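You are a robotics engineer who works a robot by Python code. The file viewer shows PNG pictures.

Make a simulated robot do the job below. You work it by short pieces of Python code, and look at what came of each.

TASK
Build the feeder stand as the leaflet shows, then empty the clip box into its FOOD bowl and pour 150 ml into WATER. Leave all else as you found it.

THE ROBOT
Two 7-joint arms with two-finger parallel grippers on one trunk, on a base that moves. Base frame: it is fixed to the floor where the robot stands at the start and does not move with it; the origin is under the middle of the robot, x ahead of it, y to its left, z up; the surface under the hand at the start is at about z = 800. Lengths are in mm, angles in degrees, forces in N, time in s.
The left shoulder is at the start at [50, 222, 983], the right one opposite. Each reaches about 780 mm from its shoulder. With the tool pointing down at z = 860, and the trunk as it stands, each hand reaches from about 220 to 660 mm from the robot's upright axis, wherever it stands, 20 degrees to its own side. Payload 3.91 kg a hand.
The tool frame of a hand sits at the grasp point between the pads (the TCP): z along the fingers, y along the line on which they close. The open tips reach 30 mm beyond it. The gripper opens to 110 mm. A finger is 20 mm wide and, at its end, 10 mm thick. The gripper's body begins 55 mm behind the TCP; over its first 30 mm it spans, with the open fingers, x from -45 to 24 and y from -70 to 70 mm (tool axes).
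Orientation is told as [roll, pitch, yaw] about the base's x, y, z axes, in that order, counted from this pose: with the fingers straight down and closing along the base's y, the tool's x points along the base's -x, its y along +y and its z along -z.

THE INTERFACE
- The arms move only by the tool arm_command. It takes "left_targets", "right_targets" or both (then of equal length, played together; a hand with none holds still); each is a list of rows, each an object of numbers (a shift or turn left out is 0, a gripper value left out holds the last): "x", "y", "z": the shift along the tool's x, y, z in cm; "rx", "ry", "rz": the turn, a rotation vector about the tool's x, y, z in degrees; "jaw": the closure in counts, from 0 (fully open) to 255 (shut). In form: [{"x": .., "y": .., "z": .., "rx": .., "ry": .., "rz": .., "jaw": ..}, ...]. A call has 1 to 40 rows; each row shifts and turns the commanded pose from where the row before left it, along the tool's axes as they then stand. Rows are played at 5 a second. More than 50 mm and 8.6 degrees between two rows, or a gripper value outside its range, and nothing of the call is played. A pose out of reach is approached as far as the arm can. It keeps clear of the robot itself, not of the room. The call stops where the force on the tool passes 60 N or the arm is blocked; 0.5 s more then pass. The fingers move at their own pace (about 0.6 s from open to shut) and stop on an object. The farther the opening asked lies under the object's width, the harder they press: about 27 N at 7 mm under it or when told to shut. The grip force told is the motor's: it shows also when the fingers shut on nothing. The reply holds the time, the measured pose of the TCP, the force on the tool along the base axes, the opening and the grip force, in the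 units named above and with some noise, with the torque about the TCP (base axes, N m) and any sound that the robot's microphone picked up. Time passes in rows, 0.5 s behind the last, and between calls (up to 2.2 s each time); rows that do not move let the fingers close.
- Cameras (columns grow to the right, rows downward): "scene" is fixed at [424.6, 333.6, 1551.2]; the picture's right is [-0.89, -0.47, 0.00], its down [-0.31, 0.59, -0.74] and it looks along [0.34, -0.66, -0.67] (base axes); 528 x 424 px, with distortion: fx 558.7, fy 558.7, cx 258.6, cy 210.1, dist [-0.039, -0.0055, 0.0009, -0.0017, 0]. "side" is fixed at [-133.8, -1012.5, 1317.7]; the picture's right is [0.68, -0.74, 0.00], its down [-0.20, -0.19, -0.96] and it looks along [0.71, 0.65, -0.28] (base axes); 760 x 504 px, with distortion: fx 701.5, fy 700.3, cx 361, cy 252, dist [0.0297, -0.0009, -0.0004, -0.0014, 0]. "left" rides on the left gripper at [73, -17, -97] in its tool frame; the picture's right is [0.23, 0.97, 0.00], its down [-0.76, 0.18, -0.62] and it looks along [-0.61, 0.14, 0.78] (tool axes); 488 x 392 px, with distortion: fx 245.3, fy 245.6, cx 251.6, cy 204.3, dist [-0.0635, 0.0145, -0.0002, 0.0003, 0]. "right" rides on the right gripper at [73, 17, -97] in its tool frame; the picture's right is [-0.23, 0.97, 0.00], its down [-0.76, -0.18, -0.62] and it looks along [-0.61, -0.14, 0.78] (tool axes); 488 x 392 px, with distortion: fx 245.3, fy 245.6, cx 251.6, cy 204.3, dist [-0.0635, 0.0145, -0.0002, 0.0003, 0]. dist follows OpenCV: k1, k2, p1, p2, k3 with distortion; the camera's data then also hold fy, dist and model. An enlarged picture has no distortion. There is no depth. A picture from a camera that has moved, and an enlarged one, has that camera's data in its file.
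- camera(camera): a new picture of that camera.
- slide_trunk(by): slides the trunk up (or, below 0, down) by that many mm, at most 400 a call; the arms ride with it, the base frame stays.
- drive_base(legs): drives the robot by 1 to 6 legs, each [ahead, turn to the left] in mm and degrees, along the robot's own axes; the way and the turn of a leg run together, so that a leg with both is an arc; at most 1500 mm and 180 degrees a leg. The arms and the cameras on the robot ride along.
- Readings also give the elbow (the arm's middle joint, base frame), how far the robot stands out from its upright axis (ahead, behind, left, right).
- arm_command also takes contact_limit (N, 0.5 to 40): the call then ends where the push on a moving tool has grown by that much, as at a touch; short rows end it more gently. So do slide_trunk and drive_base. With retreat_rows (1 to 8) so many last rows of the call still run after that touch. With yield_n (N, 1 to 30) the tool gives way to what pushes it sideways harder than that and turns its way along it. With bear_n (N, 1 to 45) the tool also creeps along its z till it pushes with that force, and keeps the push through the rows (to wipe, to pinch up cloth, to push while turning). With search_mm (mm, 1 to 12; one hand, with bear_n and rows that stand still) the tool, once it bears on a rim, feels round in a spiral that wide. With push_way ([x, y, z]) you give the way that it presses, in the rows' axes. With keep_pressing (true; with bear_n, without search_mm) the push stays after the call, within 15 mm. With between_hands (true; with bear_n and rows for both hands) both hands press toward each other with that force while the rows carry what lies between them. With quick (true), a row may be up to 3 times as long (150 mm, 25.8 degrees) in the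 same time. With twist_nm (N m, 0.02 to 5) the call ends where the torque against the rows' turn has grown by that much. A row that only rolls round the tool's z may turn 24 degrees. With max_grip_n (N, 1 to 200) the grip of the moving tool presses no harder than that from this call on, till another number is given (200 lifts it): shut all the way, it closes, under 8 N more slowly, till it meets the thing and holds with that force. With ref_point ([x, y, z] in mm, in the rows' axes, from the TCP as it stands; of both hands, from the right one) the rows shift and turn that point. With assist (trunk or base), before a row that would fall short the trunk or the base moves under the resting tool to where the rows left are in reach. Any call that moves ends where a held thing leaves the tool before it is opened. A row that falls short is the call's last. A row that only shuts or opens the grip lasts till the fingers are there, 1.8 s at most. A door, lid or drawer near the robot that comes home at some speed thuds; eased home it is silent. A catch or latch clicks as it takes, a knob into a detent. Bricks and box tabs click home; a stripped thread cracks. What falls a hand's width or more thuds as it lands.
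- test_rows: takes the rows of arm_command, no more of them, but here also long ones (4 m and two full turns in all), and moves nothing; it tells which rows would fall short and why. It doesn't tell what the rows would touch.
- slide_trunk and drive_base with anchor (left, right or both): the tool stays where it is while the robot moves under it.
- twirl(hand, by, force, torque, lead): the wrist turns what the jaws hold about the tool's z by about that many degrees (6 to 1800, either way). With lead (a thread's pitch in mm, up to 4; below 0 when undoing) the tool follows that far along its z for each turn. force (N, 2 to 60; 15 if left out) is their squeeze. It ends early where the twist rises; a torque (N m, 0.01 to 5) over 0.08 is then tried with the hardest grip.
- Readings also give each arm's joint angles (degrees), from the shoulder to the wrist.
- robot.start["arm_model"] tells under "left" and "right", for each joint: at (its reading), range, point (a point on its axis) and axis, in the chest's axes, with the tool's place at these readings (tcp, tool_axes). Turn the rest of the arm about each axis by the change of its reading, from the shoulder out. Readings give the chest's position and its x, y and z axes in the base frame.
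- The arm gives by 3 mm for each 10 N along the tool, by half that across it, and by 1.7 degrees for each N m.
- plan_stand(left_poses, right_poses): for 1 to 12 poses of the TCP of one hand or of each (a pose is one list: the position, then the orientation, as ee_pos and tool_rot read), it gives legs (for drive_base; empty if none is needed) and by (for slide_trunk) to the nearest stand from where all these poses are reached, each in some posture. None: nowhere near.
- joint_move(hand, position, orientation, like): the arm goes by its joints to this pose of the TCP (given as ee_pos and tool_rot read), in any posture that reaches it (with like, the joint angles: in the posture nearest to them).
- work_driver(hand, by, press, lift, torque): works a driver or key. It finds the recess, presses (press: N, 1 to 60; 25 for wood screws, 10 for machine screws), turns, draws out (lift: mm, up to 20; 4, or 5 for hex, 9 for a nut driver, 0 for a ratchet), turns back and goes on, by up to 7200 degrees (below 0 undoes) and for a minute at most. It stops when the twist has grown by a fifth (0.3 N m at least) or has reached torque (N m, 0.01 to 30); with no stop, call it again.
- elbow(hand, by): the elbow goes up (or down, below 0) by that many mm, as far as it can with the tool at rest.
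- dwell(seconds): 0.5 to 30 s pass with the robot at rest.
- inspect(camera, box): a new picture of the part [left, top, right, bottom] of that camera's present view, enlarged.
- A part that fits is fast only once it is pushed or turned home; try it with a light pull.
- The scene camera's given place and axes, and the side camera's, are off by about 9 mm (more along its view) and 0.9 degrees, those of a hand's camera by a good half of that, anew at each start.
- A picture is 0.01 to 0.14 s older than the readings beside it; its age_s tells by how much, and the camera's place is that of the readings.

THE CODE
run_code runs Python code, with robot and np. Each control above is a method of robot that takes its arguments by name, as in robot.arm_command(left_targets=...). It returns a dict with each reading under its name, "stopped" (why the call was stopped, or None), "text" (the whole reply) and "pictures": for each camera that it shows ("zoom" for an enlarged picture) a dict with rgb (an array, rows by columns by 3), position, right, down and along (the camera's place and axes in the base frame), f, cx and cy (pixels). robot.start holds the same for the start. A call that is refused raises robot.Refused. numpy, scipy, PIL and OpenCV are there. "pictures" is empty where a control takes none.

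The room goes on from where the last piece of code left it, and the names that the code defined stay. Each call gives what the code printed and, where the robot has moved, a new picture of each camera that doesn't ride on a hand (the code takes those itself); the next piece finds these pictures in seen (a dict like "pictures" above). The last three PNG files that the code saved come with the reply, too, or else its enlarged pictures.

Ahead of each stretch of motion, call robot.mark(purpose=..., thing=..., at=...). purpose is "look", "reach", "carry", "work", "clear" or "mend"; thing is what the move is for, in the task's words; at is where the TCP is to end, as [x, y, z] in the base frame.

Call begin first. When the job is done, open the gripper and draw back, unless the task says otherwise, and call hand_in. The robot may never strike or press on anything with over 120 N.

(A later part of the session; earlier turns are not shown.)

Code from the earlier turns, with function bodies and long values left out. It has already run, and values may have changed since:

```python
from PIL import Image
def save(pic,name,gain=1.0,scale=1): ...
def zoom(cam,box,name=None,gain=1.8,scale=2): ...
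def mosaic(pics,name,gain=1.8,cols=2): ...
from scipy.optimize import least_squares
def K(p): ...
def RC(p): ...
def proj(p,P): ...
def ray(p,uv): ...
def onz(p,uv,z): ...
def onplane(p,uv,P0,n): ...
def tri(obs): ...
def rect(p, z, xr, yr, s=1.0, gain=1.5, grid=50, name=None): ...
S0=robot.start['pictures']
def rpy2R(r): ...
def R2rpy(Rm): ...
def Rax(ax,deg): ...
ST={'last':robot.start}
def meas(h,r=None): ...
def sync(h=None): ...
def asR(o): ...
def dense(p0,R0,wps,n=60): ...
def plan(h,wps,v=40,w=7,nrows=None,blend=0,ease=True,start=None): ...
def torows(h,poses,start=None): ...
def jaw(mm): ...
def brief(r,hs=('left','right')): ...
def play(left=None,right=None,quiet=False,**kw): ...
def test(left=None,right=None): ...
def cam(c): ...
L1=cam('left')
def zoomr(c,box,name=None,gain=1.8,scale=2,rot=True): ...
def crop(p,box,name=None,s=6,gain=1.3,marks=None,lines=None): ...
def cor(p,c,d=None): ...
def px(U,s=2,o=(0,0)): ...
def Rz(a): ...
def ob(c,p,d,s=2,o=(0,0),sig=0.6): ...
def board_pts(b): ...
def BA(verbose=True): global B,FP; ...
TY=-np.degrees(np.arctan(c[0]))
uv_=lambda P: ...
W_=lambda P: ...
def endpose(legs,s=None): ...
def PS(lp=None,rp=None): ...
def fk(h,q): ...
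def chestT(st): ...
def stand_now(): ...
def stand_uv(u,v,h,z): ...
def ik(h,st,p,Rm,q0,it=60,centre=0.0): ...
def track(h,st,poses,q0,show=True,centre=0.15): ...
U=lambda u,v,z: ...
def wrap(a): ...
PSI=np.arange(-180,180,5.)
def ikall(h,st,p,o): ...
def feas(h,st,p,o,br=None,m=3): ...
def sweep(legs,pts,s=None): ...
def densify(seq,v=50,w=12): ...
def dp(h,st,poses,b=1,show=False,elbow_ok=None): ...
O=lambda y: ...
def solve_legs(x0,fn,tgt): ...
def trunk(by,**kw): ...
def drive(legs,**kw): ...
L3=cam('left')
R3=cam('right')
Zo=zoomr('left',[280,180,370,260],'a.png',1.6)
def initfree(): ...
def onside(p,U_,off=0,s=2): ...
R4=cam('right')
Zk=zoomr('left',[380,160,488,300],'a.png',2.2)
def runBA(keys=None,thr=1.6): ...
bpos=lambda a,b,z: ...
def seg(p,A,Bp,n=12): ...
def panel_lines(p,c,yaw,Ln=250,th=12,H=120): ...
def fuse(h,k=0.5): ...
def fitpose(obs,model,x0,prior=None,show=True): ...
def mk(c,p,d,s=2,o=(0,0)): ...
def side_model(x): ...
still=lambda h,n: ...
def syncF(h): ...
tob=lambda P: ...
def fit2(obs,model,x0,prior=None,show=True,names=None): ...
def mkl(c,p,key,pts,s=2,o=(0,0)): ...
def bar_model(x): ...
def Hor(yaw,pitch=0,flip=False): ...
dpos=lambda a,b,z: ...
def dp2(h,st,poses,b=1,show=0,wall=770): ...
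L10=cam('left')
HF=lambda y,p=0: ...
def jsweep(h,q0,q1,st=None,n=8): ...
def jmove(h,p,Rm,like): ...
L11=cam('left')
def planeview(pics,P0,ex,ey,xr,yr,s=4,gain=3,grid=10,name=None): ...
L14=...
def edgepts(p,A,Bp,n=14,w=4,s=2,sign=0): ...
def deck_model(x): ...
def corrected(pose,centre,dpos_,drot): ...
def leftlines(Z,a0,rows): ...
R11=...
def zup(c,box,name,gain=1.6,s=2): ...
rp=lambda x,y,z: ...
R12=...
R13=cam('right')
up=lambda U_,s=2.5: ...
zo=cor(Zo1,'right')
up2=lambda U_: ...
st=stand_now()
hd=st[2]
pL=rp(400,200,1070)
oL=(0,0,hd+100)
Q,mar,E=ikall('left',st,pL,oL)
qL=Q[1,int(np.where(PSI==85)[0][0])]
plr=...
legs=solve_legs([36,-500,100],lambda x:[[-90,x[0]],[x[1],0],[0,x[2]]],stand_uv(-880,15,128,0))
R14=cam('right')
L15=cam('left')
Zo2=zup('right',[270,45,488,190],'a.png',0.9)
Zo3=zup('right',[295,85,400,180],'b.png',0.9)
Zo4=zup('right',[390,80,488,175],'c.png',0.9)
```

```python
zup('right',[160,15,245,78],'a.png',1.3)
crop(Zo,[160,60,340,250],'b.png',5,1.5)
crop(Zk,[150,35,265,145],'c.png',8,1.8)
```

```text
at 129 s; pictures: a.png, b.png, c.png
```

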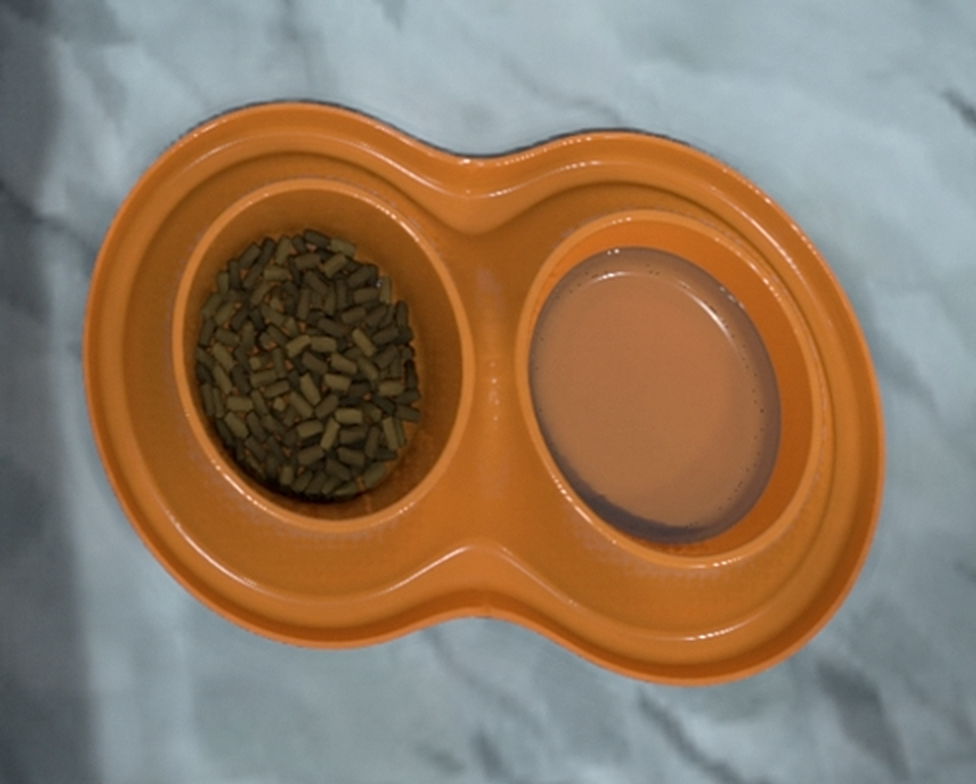

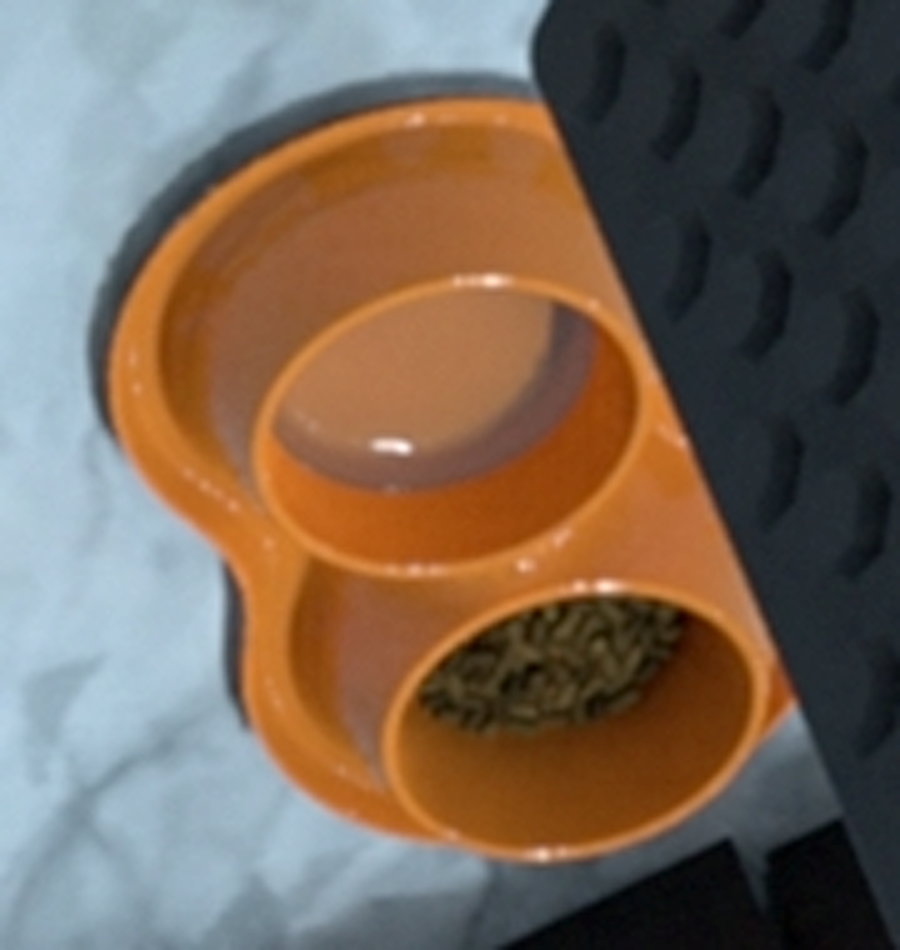

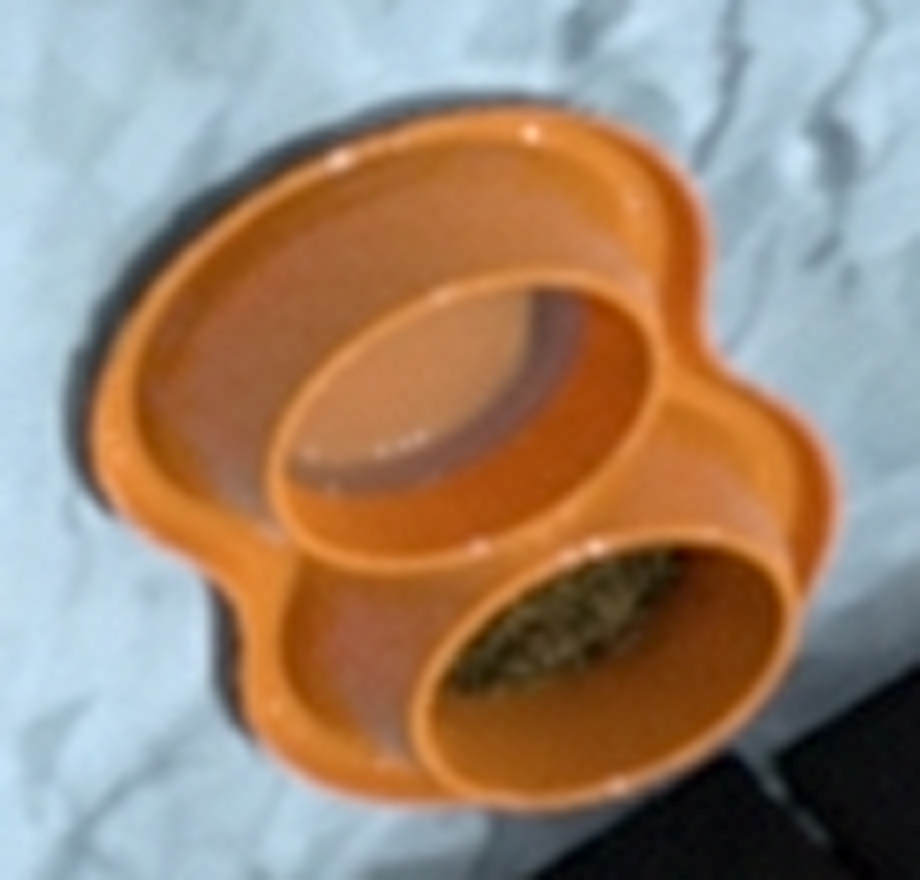

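```python
zo2,zo3,zo4=cor(Zo2,'right'),cor(Zo3,'right'),cor(Zo4,'right')
# inner edges of the two rims (upright 2x coordinates)
rimA=[(zo3,up2(u)) for u in [(135,430),(160,310),(230,200),(340,107),(450,62),(560,57),(788,290),(768,410),(690,530),(570,617),(470,651),(360,660),(240,627),(165,548)]]
rimB=[(zo4,up2(u)) for u in [(70,530),(105,400),(200,268),(350,143),(480,88),(590,72),(700,98),(762,170),(773,260),(735,390),(620,527),(470,629),(330,678),(220,684),(120,645)]]
outA=[(zo,up2(u)) for u in [(720,514),(790,531),(860,534),(950,531),(800,492),(870,489),(950,490)]]
outB=[(zo,up2(u)) for u in [(533,482),(580,496),(660,500),(750,492),(797,474),(740,462),(670,460),(580,467)]]
def bres(x):
    cx,cy,z,yw,d,ri,ro=x; e=Rz(yw)@np.array([1.,0,0]); r=[]
    for pts,s,rr,w in((rimA,1,ri,1),(rimB,-1,ri,1),(outA,1,ro,0.25),(outB,-1,ro,0.25)):
        c=np.array([cx,cy,z])+s*d*e
        for p,uv in pts: r.append(w*(np.linalg.norm(onz(p,uv,z)[0]-c)-rr))
    r.append((ro-ri-3.5)); return np.array(r)
c0=U(-1225,645,872); s=least_squares(bres,[c0[0],c0[1],872,TY,60,50,54],loss='soft_l1'); xb=s.x; print(xb,uv_(xb[:3]),np.round(s.fun,1))
print('tray outline',np.round((onz(zo2,up2([(927,300),(860,490),(600,629),(430,595),(140,678),(380,141),(520,160),(690,115)]),830)-xb[:3])@Rz(xb[3])).tolist())
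print('cup floor',np.round((onz(zo3,up2([(315,470),(400,315),(590,222),(740,275),(370,600)]),826)-xb[:3])@Rz(xb[3])).tolist())
print('sideboard corner',uv_(onz(cor(R14,'right'),up([(548,842),(520,352),(2,893)]),822)))
print('pitcher base',uv_(onz(cor(R14,'right'),up([(68,520),(50,560),(2,597)]),822)),'handle',uv_(onz(cor(R14,'right'),up([(95,460),(40,400)]),900)))
for hh in (150,160,170): print(hh,feas('right',stand_uv(-901,35,hh,1128),np.r_[xb[:2],865],O(xb[3]+90),br=[2,3]),'|||',feas('right',stand_uv(-901,35,hh,1128),np.r_[xb[:2],1000],O(xb[3]+90),br=[2]))
```

```text
[-916.2  962.3  888.4  -19.9   61.    50.1   53.6] [-1181.8   607.3   888.4] [-0.2  0.3  0.6  1.3  1.  -0.6 -0.2  1.2  1.7  1.   0.1 -0.2 -0.  -0.4  0.1 -0.5 -1.1  0.1 -0.  -0.1 -0.1 -0.4 -0.5  0.5 -0.2 -0.7 -0.7 -0.5  0.   1.5  0.2
 -0.7 -1.3  1.   0.  -0.2  1.2  0.6  0.9 -0.6 -1.  -1.2 -0.5  0.4  0. ]
tray outline [[143.0, 10.0, -58.0], [121.0, -50.0, -58.0], [46.0, -81.0, -58.0], [-7.0, -67.0, -58.0], [-85.0, -80.0, -58.0], [-72.0, 98.0, -58.0], [-14.0, 84.0, -58.0], [50.0, 98.0, -58.0]]
cup floor [[12.0, 5.0, -62.0], [22.0, 34.0, -62.0], [56.0, 50.0, -62.0], [87.0, 35.0, -62.0], [26.0, -20.0, -62.0]]
sideboard corner [[-1026.6   510.2   822. ]
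 [-1026.    884.5   822. ]
 [-1302.6   511.9   822. ]]
pitcher base [[-1363.7   745.3   822. ]
 [-1362.5   711.5   822. ]
 [-1384.2   685.    822. ]] handle [[-1286.9   728.8   900. ]
 [-1349.2   789.3   900. ]]
150 q4=70  ||| q4=71 | b2 psi 45..65 best 55 m8 q7 75 
160 q4=81 | b2 psi 20..55 best 35 m11 q7 73 | b3 psi 20..55 best 35 m11 q7 -107  ||| q4=82 | b2 psi 30..80 best 60 m23 q7 79 
170 q4=90 | b2 psi 15..75 best 50 m31 q7 81 | b3 psi 5..75 best 50 m31 q7 -99  ||| q4=90 | b2 psi 20..95 best 65 m33 q7 81
at 129 s; pictures: none, as the robot has not moved
```

```python
robot.mark(purpose='reach',thing='double bowl',at=[float(xb[0]),float(xb[1]),885.])
r=drive([[0,36]])
R15=cam('right')
yb=xb[3]+270; ey=Rz(xb[3])@np.array([0,1.,0]); hov=np.r_[xb[:2],1020]+ey*25
plr=plan('right',[(hov,O(yb),jaw(55))],v=30,w=8.2); print(len(plr))
t=test(right=plr+plan('right',[(np.r_[xb[:2],880],O(yb))],start=plr[-1][:2]))
if 'every row' in t['text'] and not r['stopped']:
    r=play(right=plr); fuse('right',0.7)
    R16=cam('right'); save(R16,'a.png',1.0,2)
    Zo5=zoomr('right',[110,0,390,170],'b.png',0.95)
```

```text
t 131.2 stopped: None base [-842.7, 329.6, 147.9] chest z 1127.9
  left [-1286.9, 371.0, 1071.2] [-0.1, 0.0, -111.6] F [0.1, 0.2, 0.2] T [0.0, -0.01, 0.0] w 29.6 0.1 
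     q [112.4, 49.6, -92.0, 108.5, -71.4, 99.4, -19.4] elb [-1278.5, 88.2, 1207.7]
  right [-1072.2, 790.9, 1079.9] [0.2, -0.1, 113.2] F [0.2, 0.0, -0.2] T [-0.05, -0.03, -0.03] w 59.8 0.0 
     q [-36.2, 136.3, 41.5, 97.2, 125.1, -81.5, 69.3] elb [-786.9, 786.9, 1300.4]
   stops so far : 1
  stand uv [-904.2   34. ] 167.1 stands out [492.0, 293.0, 497.0, 493.0]
19
every row is in reach
t 135.4 stopped: None base [-842.8, 329.6, 148.0] chest z 1128.5
  right [-909.4, 986.2, 1020.4] [0.1, 0.0, -109.9] F [0.6, -0.6, 0.5] T [0.0, 0.02, 0.02] w 55.0 0.1 
     q [-38.4, 105.0, 41.1, 80.7, 101.4, -93.6, -101.4] elb [-674.8, 822.1, 1190.1]
   right joints allow a turn about the tool's z of : [270.0, -70.0]
   stops so far : 1
at 135 s; pictures: scene, side, a.png, b.png
```

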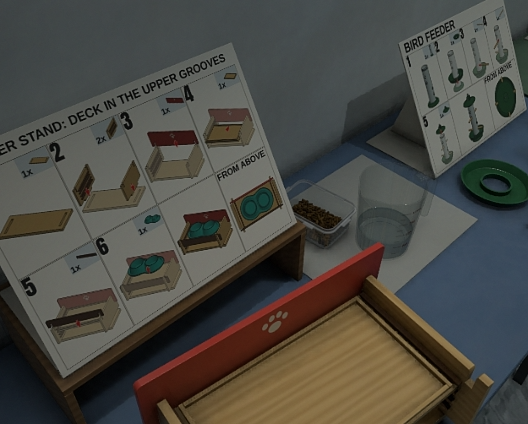

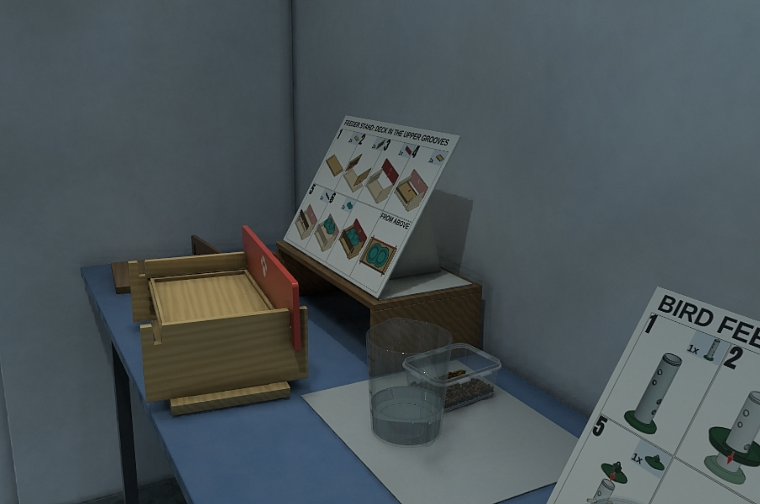

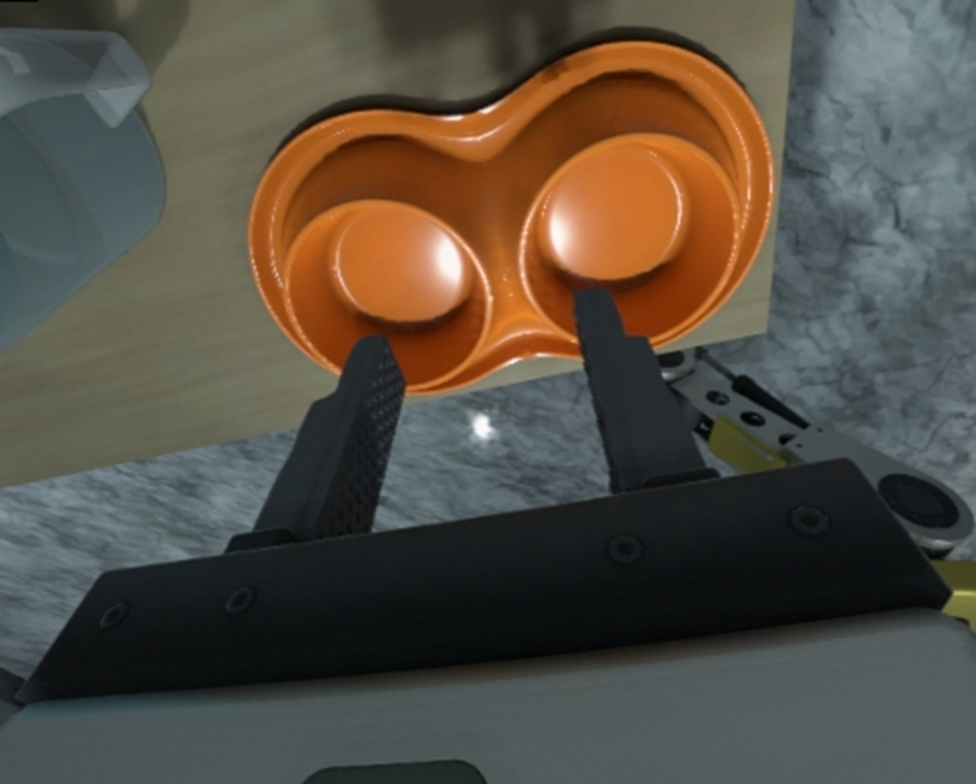

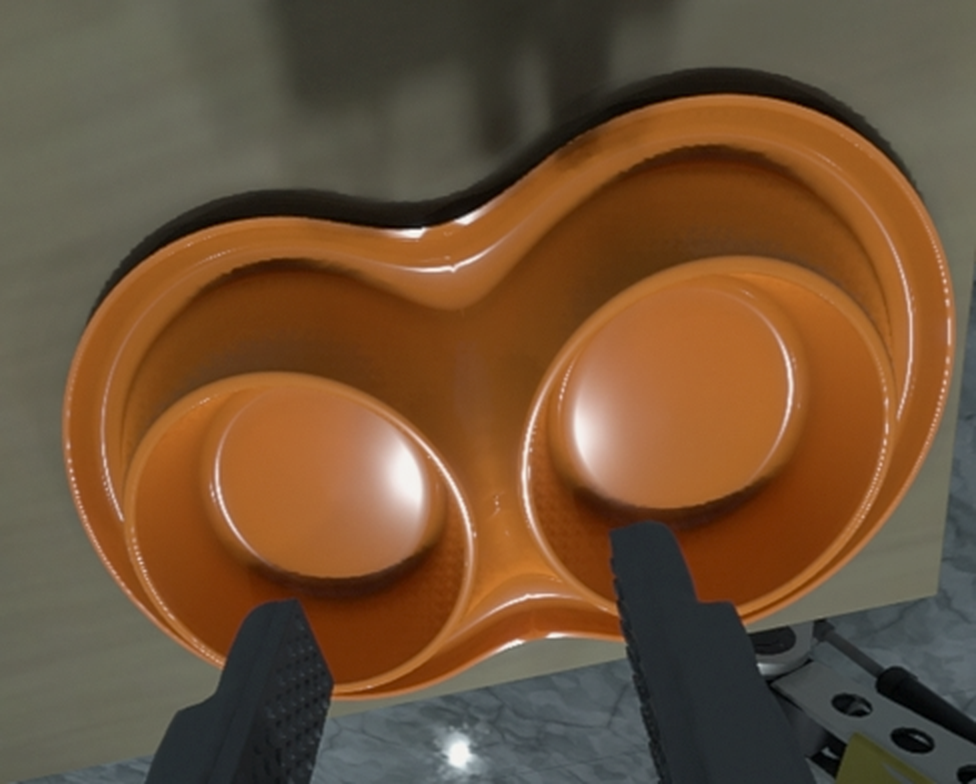

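```python
zoomr('right',[135,55,235,125],'a.png',1.6); zoomr('right',[265,15,375,90],'b.png',1.6)
L16=cam('left'); save(L16,'c.png',1.4,2)
```

```text
at 135 s; pictures: a.png, b.png, c.png
```

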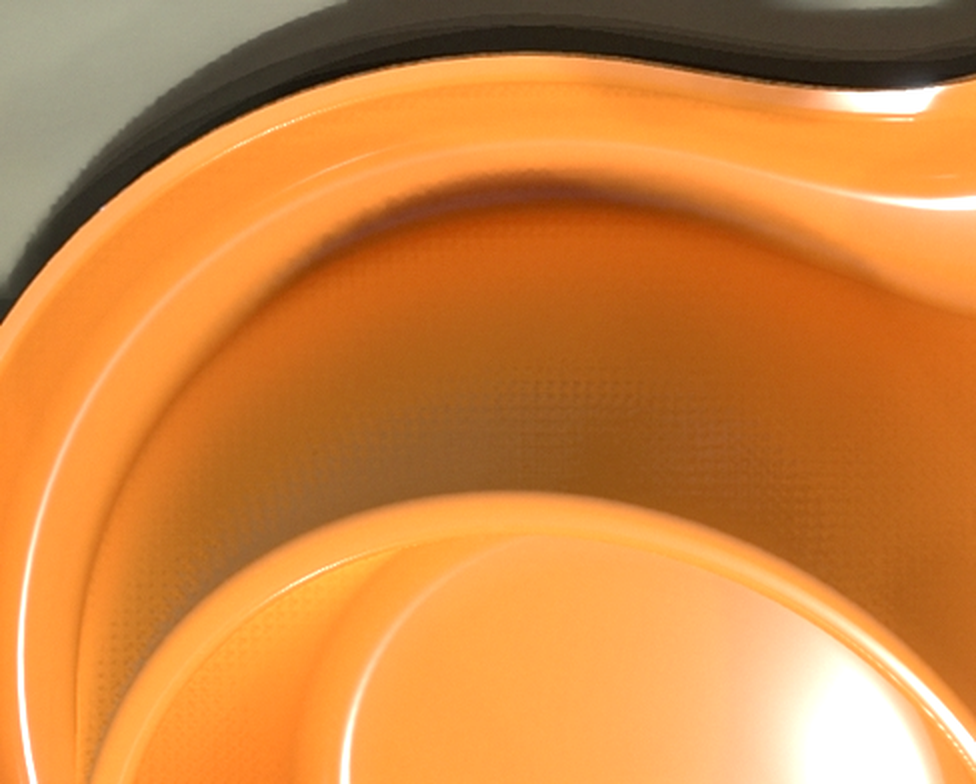

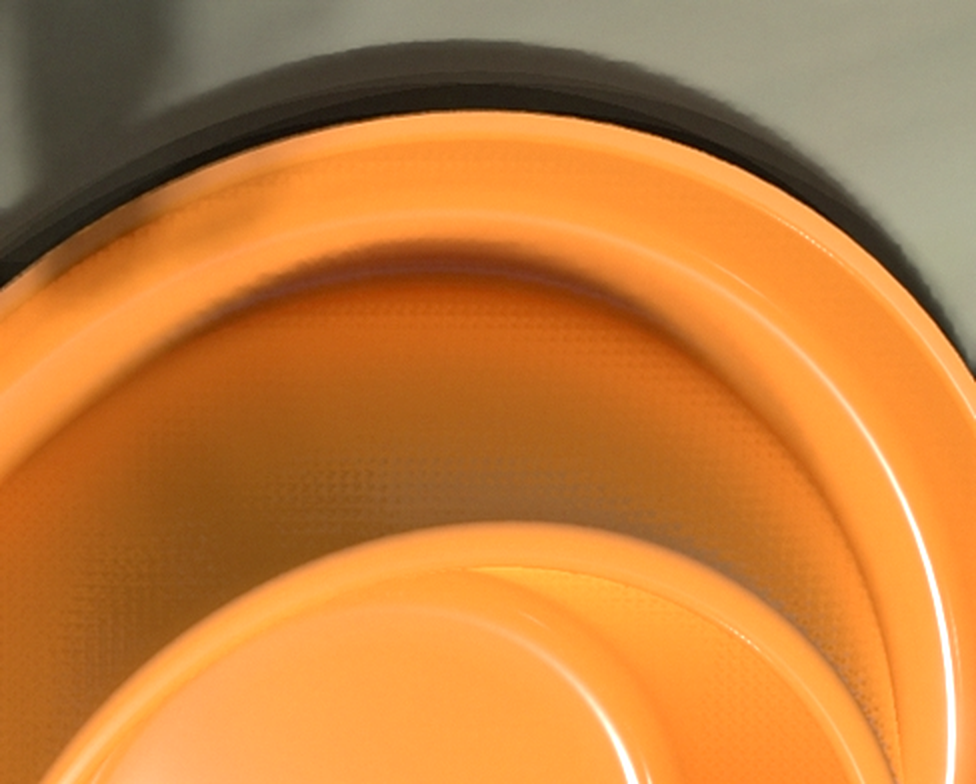

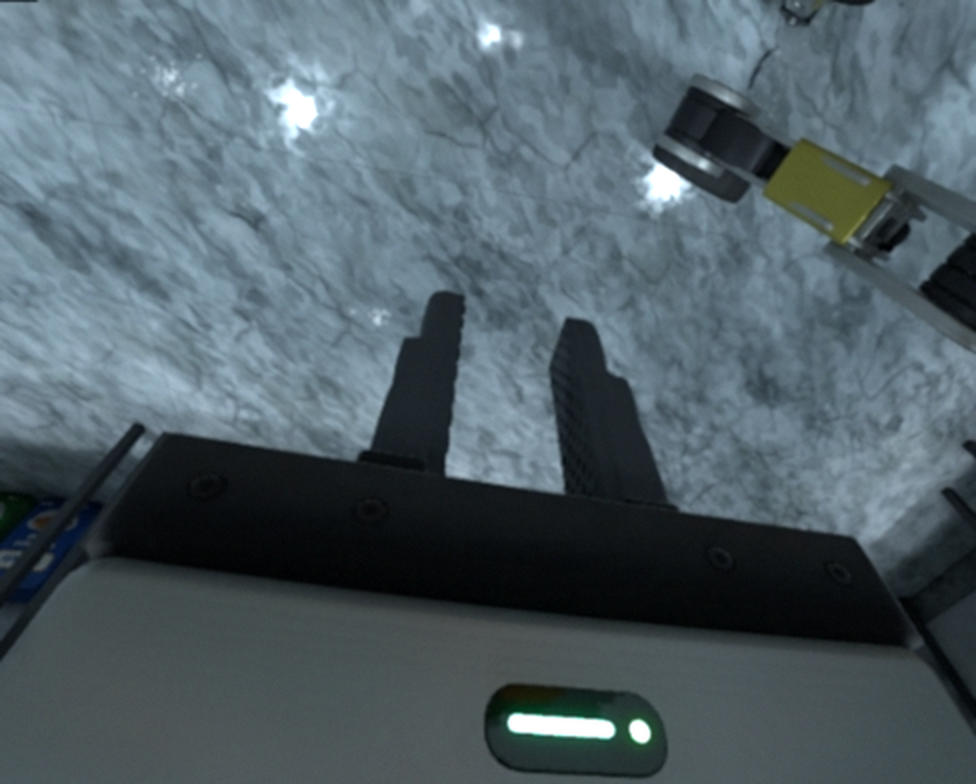

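```python
import inspect as _i
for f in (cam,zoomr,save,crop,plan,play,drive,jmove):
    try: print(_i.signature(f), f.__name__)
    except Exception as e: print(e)
ps=cam('scene'); pd=cam('side'); pr=cam('right'); pl=cam('left')
from PIL import Image
Image.fromarray(ps['rgb']).resize((1056,848),Image.LANCZOS).save('a_scene.png')
Image.fromarray(pd['rgb']).resize((1520,1008),Image.LANCZOS).save('a_side.png')
Image.fromarray(np.hstack([pl['rgb'],pr['rgb']])).resize((1952,784),Image.LANCZOS).save('a_hands.png')
```

```text
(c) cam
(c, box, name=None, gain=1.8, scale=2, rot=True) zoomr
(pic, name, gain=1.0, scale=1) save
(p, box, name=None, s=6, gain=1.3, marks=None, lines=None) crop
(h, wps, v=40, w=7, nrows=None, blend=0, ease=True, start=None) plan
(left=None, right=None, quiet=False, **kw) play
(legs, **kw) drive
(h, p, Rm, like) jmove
at 135 s; pictures: a_scene.png, a_side.png, a_hands.png
```

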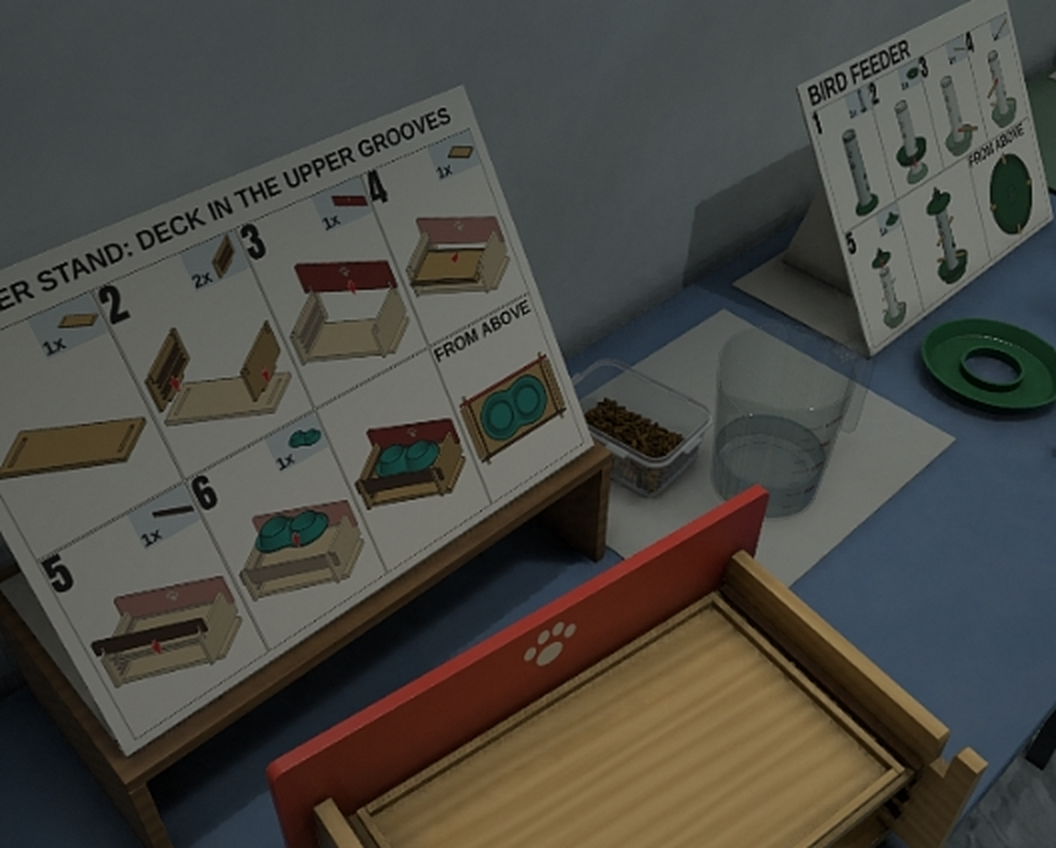

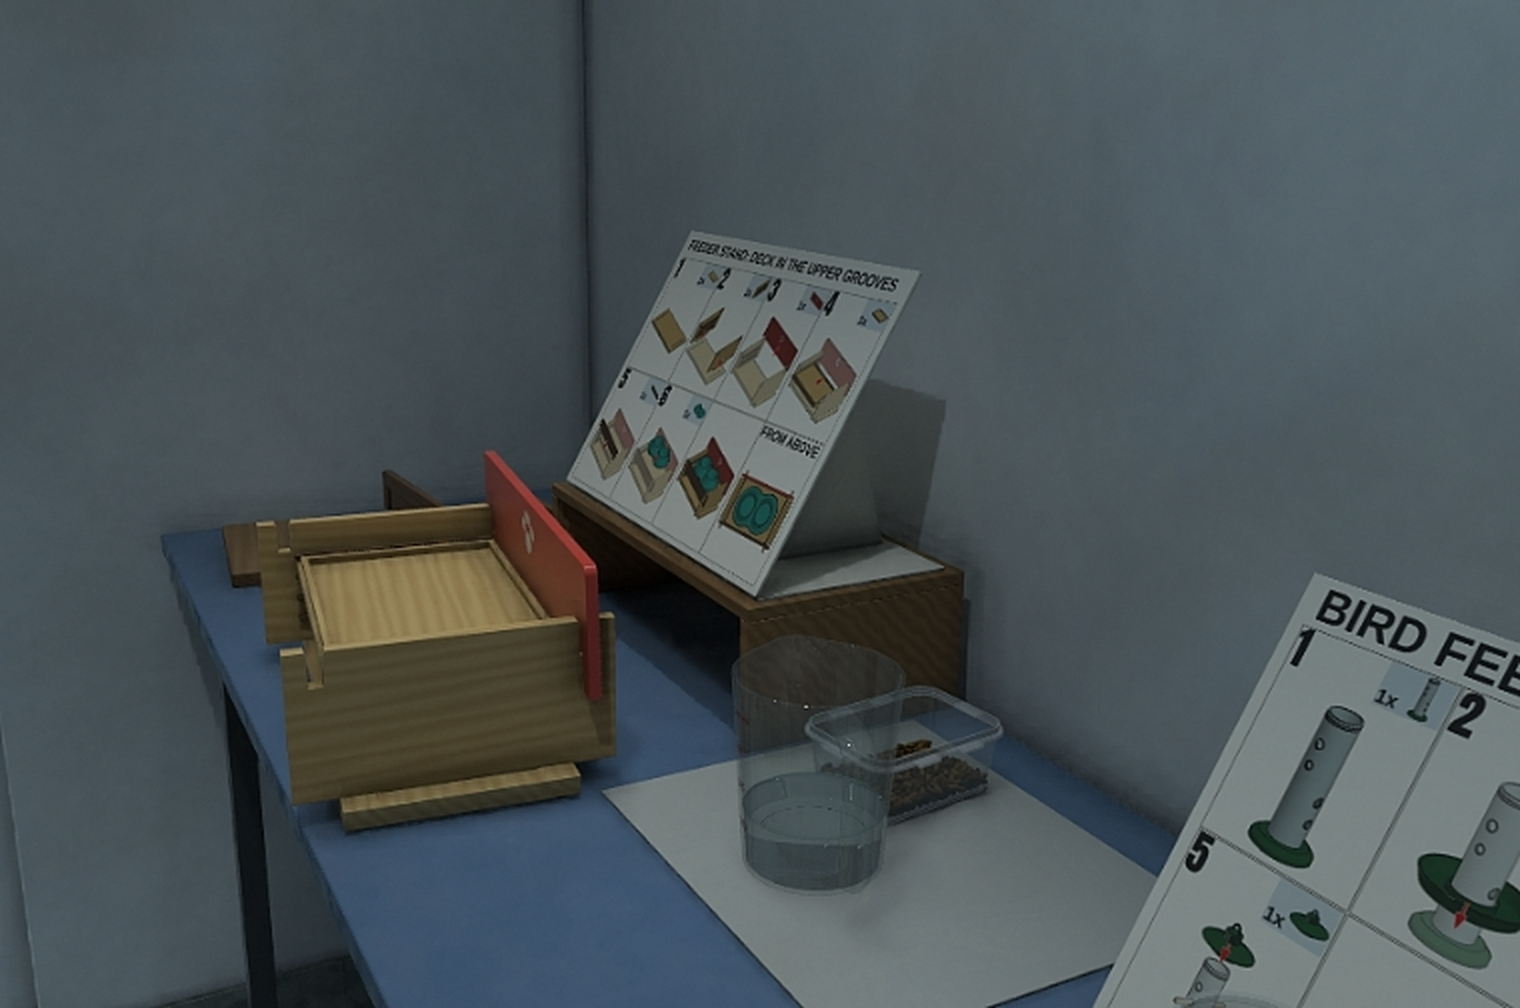

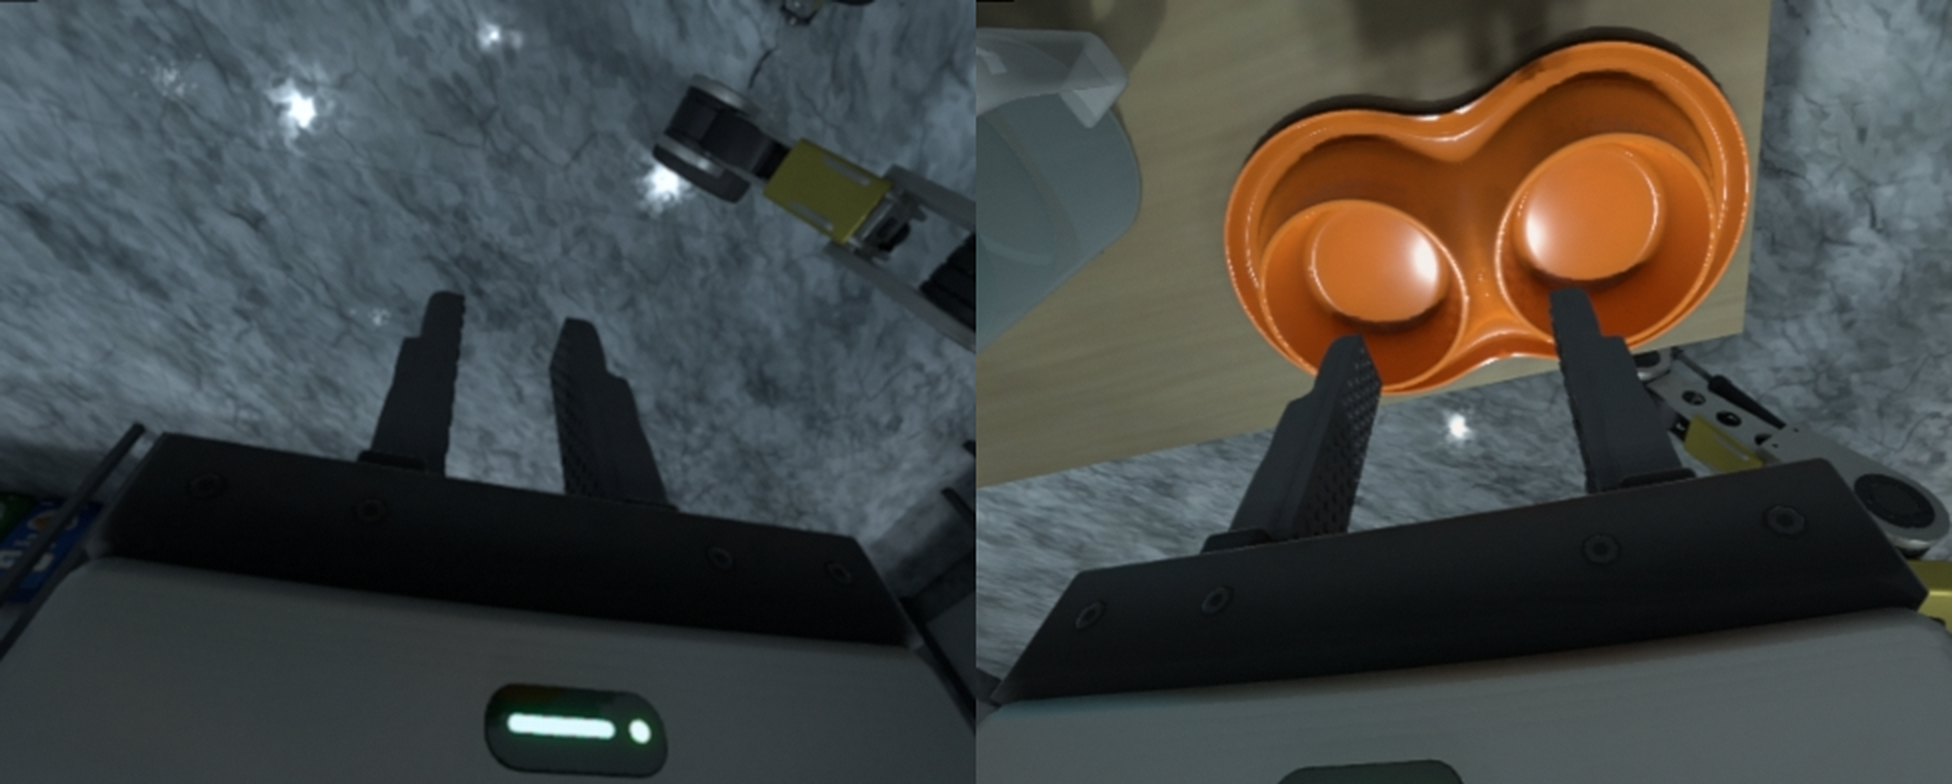

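```python
import cv2
pics={}
def collect(name,v,d=0):
    if isinstance(v,dict):
        if 'rgb' in v and 'position' in v:
            pics.setdefault(id(v['rgb']),(name,v))
        elif d<3:
            for k,x in v.items(): collect(f"{name}[{k!r}]",x,d+1)
    elif isinstance(v,(list,tuple)) and d<3 and len(v)<200:
        for i,x in enumerate(v): collect(f"{name}[{i}]",x,d+1)
for k,v in list(globals().items()):
    if k in('pics',) or k.startswith('__'): continue
    collect(k,v)
collect('start',robot.start)
print(len(pics))
for name,p in pics.values():
    a=np.array(p['along']); pos=np.array(p['position'])
    print(name,p['rgb'].shape[:2],np.round(pos),'az %.0f el %.0f f %.0f'%(np.degrees(np.arctan2(a[1],a[0])),np.degrees(np.arcsin(a[2])),p['f']))
```

```text
117
seen['scene'] (424, 528) [ 425.  334. 1551.] az -62 el -42 f 559
seen['side'] (504, 760) [ -134. -1012.  1318.] az 43 el -16 f 702
L['pictures']['left'] (392, 488) [ 328.  -51. 1097.] az 13 el -51 f 245
R['pictures']['right'] (392, 488) [ 253. -405. 1071.] az -13 el -51 f 245
Z (392, 488) [ 402.  260. 1204.] az 0 el -37 f 1172
S0['scene'] (424, 528) [ 425.  334. 1551.] az -62 el -42 f 559
S0['right'] (392, 488) [ 253. -405. 1071.] az -13 el -51 f 245
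S0['left'] (392, 488) [ 328.  -51. 1097.] az 13 el -51 f 245
S0['side'] (504, 760) [ -134. -1012.  1318.] az 43 el -16 f 702
pl (392, 488) [-1276.   448.  1166.] az -99 el -52 f 245
L1 (392, 488) [ 402.  260. 1204.] az 0 el -37 f 245
Z1 (392, 488) [ 402.  260. 1204.] az 0 el -37 f 730
Z2 (392, 488) [ 402.  260. 1204.] az 0 el -37 f 498
Z3 (392, 488) [ 402.  260. 1204.] az 0 el -37 f 553
Za (392, 488) [ 402.  260. 1204.] az 0 el -37 f 747
Zb (425, 528) [ 425.  334. 1551.] az -62 el -42 f 2040
Zc (505, 760) [ -134. -1012.  1318.] az 43 el -16 f 2829
Zf1 (392, 488) [ 402.  260. 1204.] az 0 el -37 f 1166
OBS[30][1] (505, 760) [ -134. -1012.  1318.] az 43 el -16 f 2721
OBS[45][1] (392, 488) [ 254. -405. 1218.] az -13 el -51 f 644
OBS[49][1] (505, 760) [ -134. -1012.  1318.] az 43 el -16 f 3370
OBS[57][1] (392, 488) [ 402.  260. 1204.] az 0 el -37 f 910
OBS[65][1] (392, 488) [ 402.  260. 1204.] az 0 el -37 f 950
OBS[66][1] (425, 528) [ 425.  334. 1551.] az -62 el -42 f 1739
OBS[67][1] (505, 760) [ -134. -1012.  1318.] az 43 el -16 f 4903
OBS[75][1] (392, 488) [ 402.  260. 1204.] az 0 el -37 f 1349
OBS[77][1] (392, 488) [ 402.  260. 1204.] az 0 el -37 f 1440
OBS[79][1] (392, 488) [ 402.  260. 1204.] az 0 el -37 f 1340
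OBS[81][1] (392, 488) [ 402.  260. 1204.] az 0 el -37 f 1410
OBS[83][1] (392, 488) [ 440.  170. 1253.] az 123 el -52 f 470
OBS[86][1] (392, 488) [ 712.  254. 1252.] az 109 el -52 f 501
OBS[92][1] (392, 488) [ 715.    3. 1252.] az 80 el -52 f 957
OBS[98][1] (392, 488) [ 715.    3. 1252.] az 80 el -52 f 698
OBS[107][1] (392, 488) [ 186. -286. 1219.] az -56 el -51 f 652
OBS[114][1] (505, 760) [ -134. -1012.  1318.] az 43 el -16 f 3367
FING[4][1] (392, 488) [ 253. -405. 1071.] az -13 el -51 f 1172
FING[6][1] (392, 488) [ 253. -405. 1071.] az -13 el -51 f 1166
FING[8][1] (505, 760) [ -134. -1012.  1318.] az 43 el -16 f 5907
FING[12][1] (505, 760) [ -134. -1012.  1318.] az 43 el -16 f 5056
pr (392, 488) [-868. 1050. 1118.] az -123 el -51 f 245
o[0][1] (505, 760) [ -134. -1012.  1318.] az 43 el -16 f 3545
o[7][1] (425, 528) [ 425.  334. 1551.] az -62 el -42 f 2230
Z1c (392, 488) [ 402.  260. 1204.] az 0 el -37 f 1370
L2 (392, 488) [ 439.  168. 1106.] az 123 el -52 f 245
L3 (392, 488) [ 440.  170. 1253.] az 123 el -52 f 245
R3 (392, 488) [ 254. -405. 1218.] az -13 el -51 f 245
Zo (392, 488) [ 440.  170. 1253.] az 123 el -52 f 1184
Zsd (505, 760) [ -134. -1012.  1318.] az 43 el -16 f 2499
Zbase (392, 488) [ 440.  170. 1253.] az 123 el -52 f 448
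Zr4 (392, 488) [ 254. -405. 1218.] az -13 el -51 f 913
za (425, 528) [ 427.  332. 1553.] az -62 el -42 f 974
zb (505, 760) [ -133. -1012.  1323.] az 43 el -16 f 2357
zc (392, 488) [ 189. -286. 1220.] az -56 el -51 f 568
L4 (392, 488) [ 712.  254. 1252.] az 109 el -52 f 245
R4 (392, 488) [ 391. -255. 1219.] az -27 el -51 f 245
Zk (392, 488) [ 712.  254. 1252.] az 109 el -52 f 650
Zr5 (392, 488) [ 391. -255. 1219.] az -27 el -51 f 729
Zl4d (392, 488) [ 712.  254. 1252.] az 109 el -52 f 464
Zr5b (392, 488) [ 391. -255. 1219.] az -27 el -51 f 685
L5 (392, 488) [ 715.    3. 1252.] az 80 el -52 f 245
R5 (392, 488) [ 186. -286. 1219.] az -56 el -51 f 245
L6 (392, 488) [ 884.  244. 1088.] az 88 el -52 f 245
Z6 (392, 488) [ 884.  244. 1088.] az 88 el -52 f 390
Z7 (392, 488) [ 952.  227. 1086.] az 88 el -51 f 377
Zs6 (505, 760) [ -134. -1012.  1318.] az 43 el -16 f 2829
Za1 (425, 528) [ 425.  334. 1551.] az -62 el -42 f 1204
Zb1 (505, 760) [ -134. -1012.  1318.] az 43 el -16 f 2531
Zb2 (505, 760) [ -134. -1012.  1318.] az 43 el -16 f 2357
Zb3 (505, 760) [ -134. -1012.  1318.] az 43 el -16 f 3572
Zq (505, 760) [ -134. -1012.  1318.] az 43 el -16 f 3572
Zq2 (505, 760) [ -134. -1012.  1318.] az 43 el -16 f 10663
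Zq3 (392, 488) [ 185. -286. 1220.] az -56 el -51 f 763
L7 (392, 488) [ 952.  227. 1086.] az 88 el -51 f 245
Zs7 (505, 760) [ -134. -1012.  1318.] az 43 el -16 f 4420
Zsc (425, 528) [ 425.  334. 1551.] az -62 el -42 f 4180
Zl8 (392, 488) [ 680.  103. 1087.] az 167 el -51 f 351
L9 (392, 488) [1020.  205. 1061.] az 87 el -51 f 245
Z9 (392, 488) [1020.  205. 1061.] az 87 el -51 f 351
Zsa (505, 760) [ -134. -1012.  1318.] az 43 el -16 f 1966
Zsb (425, 528) [ 425.  334. 1551.] az -62 el -42 f 1380
Za2 (425, 528) [ 425.  334. 1551.] az -62 el -42 f 974
L10 (392, 488) [ 208.  104. 1138.] az 90 el -51 f 245
R10 (392, 488) [-168. -127. 1219.] az -43 el -51 f 245
ps (424, 528) [ 425.  334. 1551.] az -62 el -42 f 559
L11 (392, 488) [385. 679. 818.] az -63 el 8 f 245
Zu1 (392, 488) [385. 679. 818.] az -63 el 8 f 989
Zu2 (392, 488) [385. 679. 818.] az -63 el 8 f 1035
Zu3 (392, 488) [385. 679. 818.] az -63 el 8 f 1061
Zv1 (392, 488) [488. 629. 809.] az -63 el 8 f 989
Zv2 (392, 488) [488. 629. 809.] az -63 el 8 f 1035
Zv3 (392, 488) [488. 629. 809.] az -63 el 8 f 1061
L12 (392, 488) [488. 629. 809.] az -63 el 8 f 245
Zsv (505, 760) [ -134. -1012.  1318.] az 43 el -16 f 4727
Zw[0] (392, 488) [535. 608. 810.] az -63 el 8 f 989
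Zw[1] (392, 488) [535. 608. 810.] az -63 el 8 f 1035
Zw[2] (392, 488) [535. 608. 810.] az -63 el 8 f 1061
L13 (392, 488) [535. 608. 810.] az -63 el 8 f 245
Zg (505, 760) [ -134. -1012.  1318.] az 43 el -16 f 5449
Zg2 (425, 528) [ 425.  334. 1551.] az -62 el -42 f 2460
L14 (392, 488) [193. 224. 888.] az -65 el 8 f 245
Zh1 (392, 488) [222. 204. 881.] az -64 el 8 f 603
Zh2 (505, 760) [ -134. -1012.  1318.] az 43 el -16 f 1769
zh (392, 488) [185. 228. 884.] az -65 el 8 f 603
R11 (392, 488) [ -79. -103. 1178.] az -113 el -7 f 245
R12 (392, 488) [-228. -261. 1188.] az 164 el -7 f 245
Zo1 (392, 488) [-228. -261. 1188.] az 164 el -7 f 979
R13 (392, 488) [-226. -261. 1187.] az 164 el -7 f 245
R14 (392, 488) [-793.  770. 1177.] az 65 el -51 f 245
L15 (392, 488) [-1126.   678.  1167.] az -134 el -51 f 245
Zo2 (392, 488) [-793.  770. 1177.] az 65 el -51 f 512
Zo3 (392, 488) [-793.  770. 1177.] az 65 el -51 f 970
Zo4 (392, 488) [-793.  770. 1177.] az 65 el -51 f 943
R15 (392, 488) [-1060.   717.  1177.] az 100 el -51 f 245
R16 (392, 488) [-868. 1050. 1118.] az -123 el -51 f 245
Zo5 (392, 488) [-868. 1050. 1118.] az -123 el -51 f 405
L16 (392, 488) [-1276.   448.  1166.] az -99 el -52 f 245
pd (504, 760) [ -134. -1012.  1318.] az 43 el -16 f 702
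at 135 s; pictures: none, as the robot has not moved
```

```python
def sheet(lst,name,cols=3,gain=1.6,s=1.35,rot=None):
    ims=[]
    for i,p in enumerate(lst):
        im=np.clip(p['rgb'].astype(float)*gain,0,255).astype(np.uint8)
        if rot and rot[i]: im=im[::-1,::-1]
        im=cv2.resize(np.ascontiguousarray(im),(int(488*s),int(392*s)),interpolation=cv2.INTER_CUBIC)
        ims.append(im)
    while len(ims)%cols: ims.append(np.zeros_like(ims[0]))
    Image.fromarray(np.vstack([np.hstack(ims[i:i+cols]) for i in range(0,len(ims),cols)])).save(name)
print([ (n,np.round(p['down'],2)) for n,p in (('R11',R11),('R12',R12),('R13',R13),('L11',L11),('L14',L14))])
sheet([R11,R12],'b1.png',cols=2,s=2,rot=[R11['down'][2]>0,R12['down'][2]>0])
sheet([R14,R15,L15,L10],'b2.png',cols=2,s=1.8)
sheet([S0['left'],S0['right'],L1,L3,R3,R4],'b3.png',cols=3,s=1.35)
```

```text
[('R11', array([-0.2, -0.1,  1. ])), ('R12', array([-0.1,  0.2,  1. ])), ('R13', array([-0.1,  0.2,  1. ])), ('L11', array([-0.9, -0.4,  0.2])), ('L14', array([-0.9, -0.4,  0.2]))]
at 135 s; pictures: b1.png, b2.png, b3.png
```

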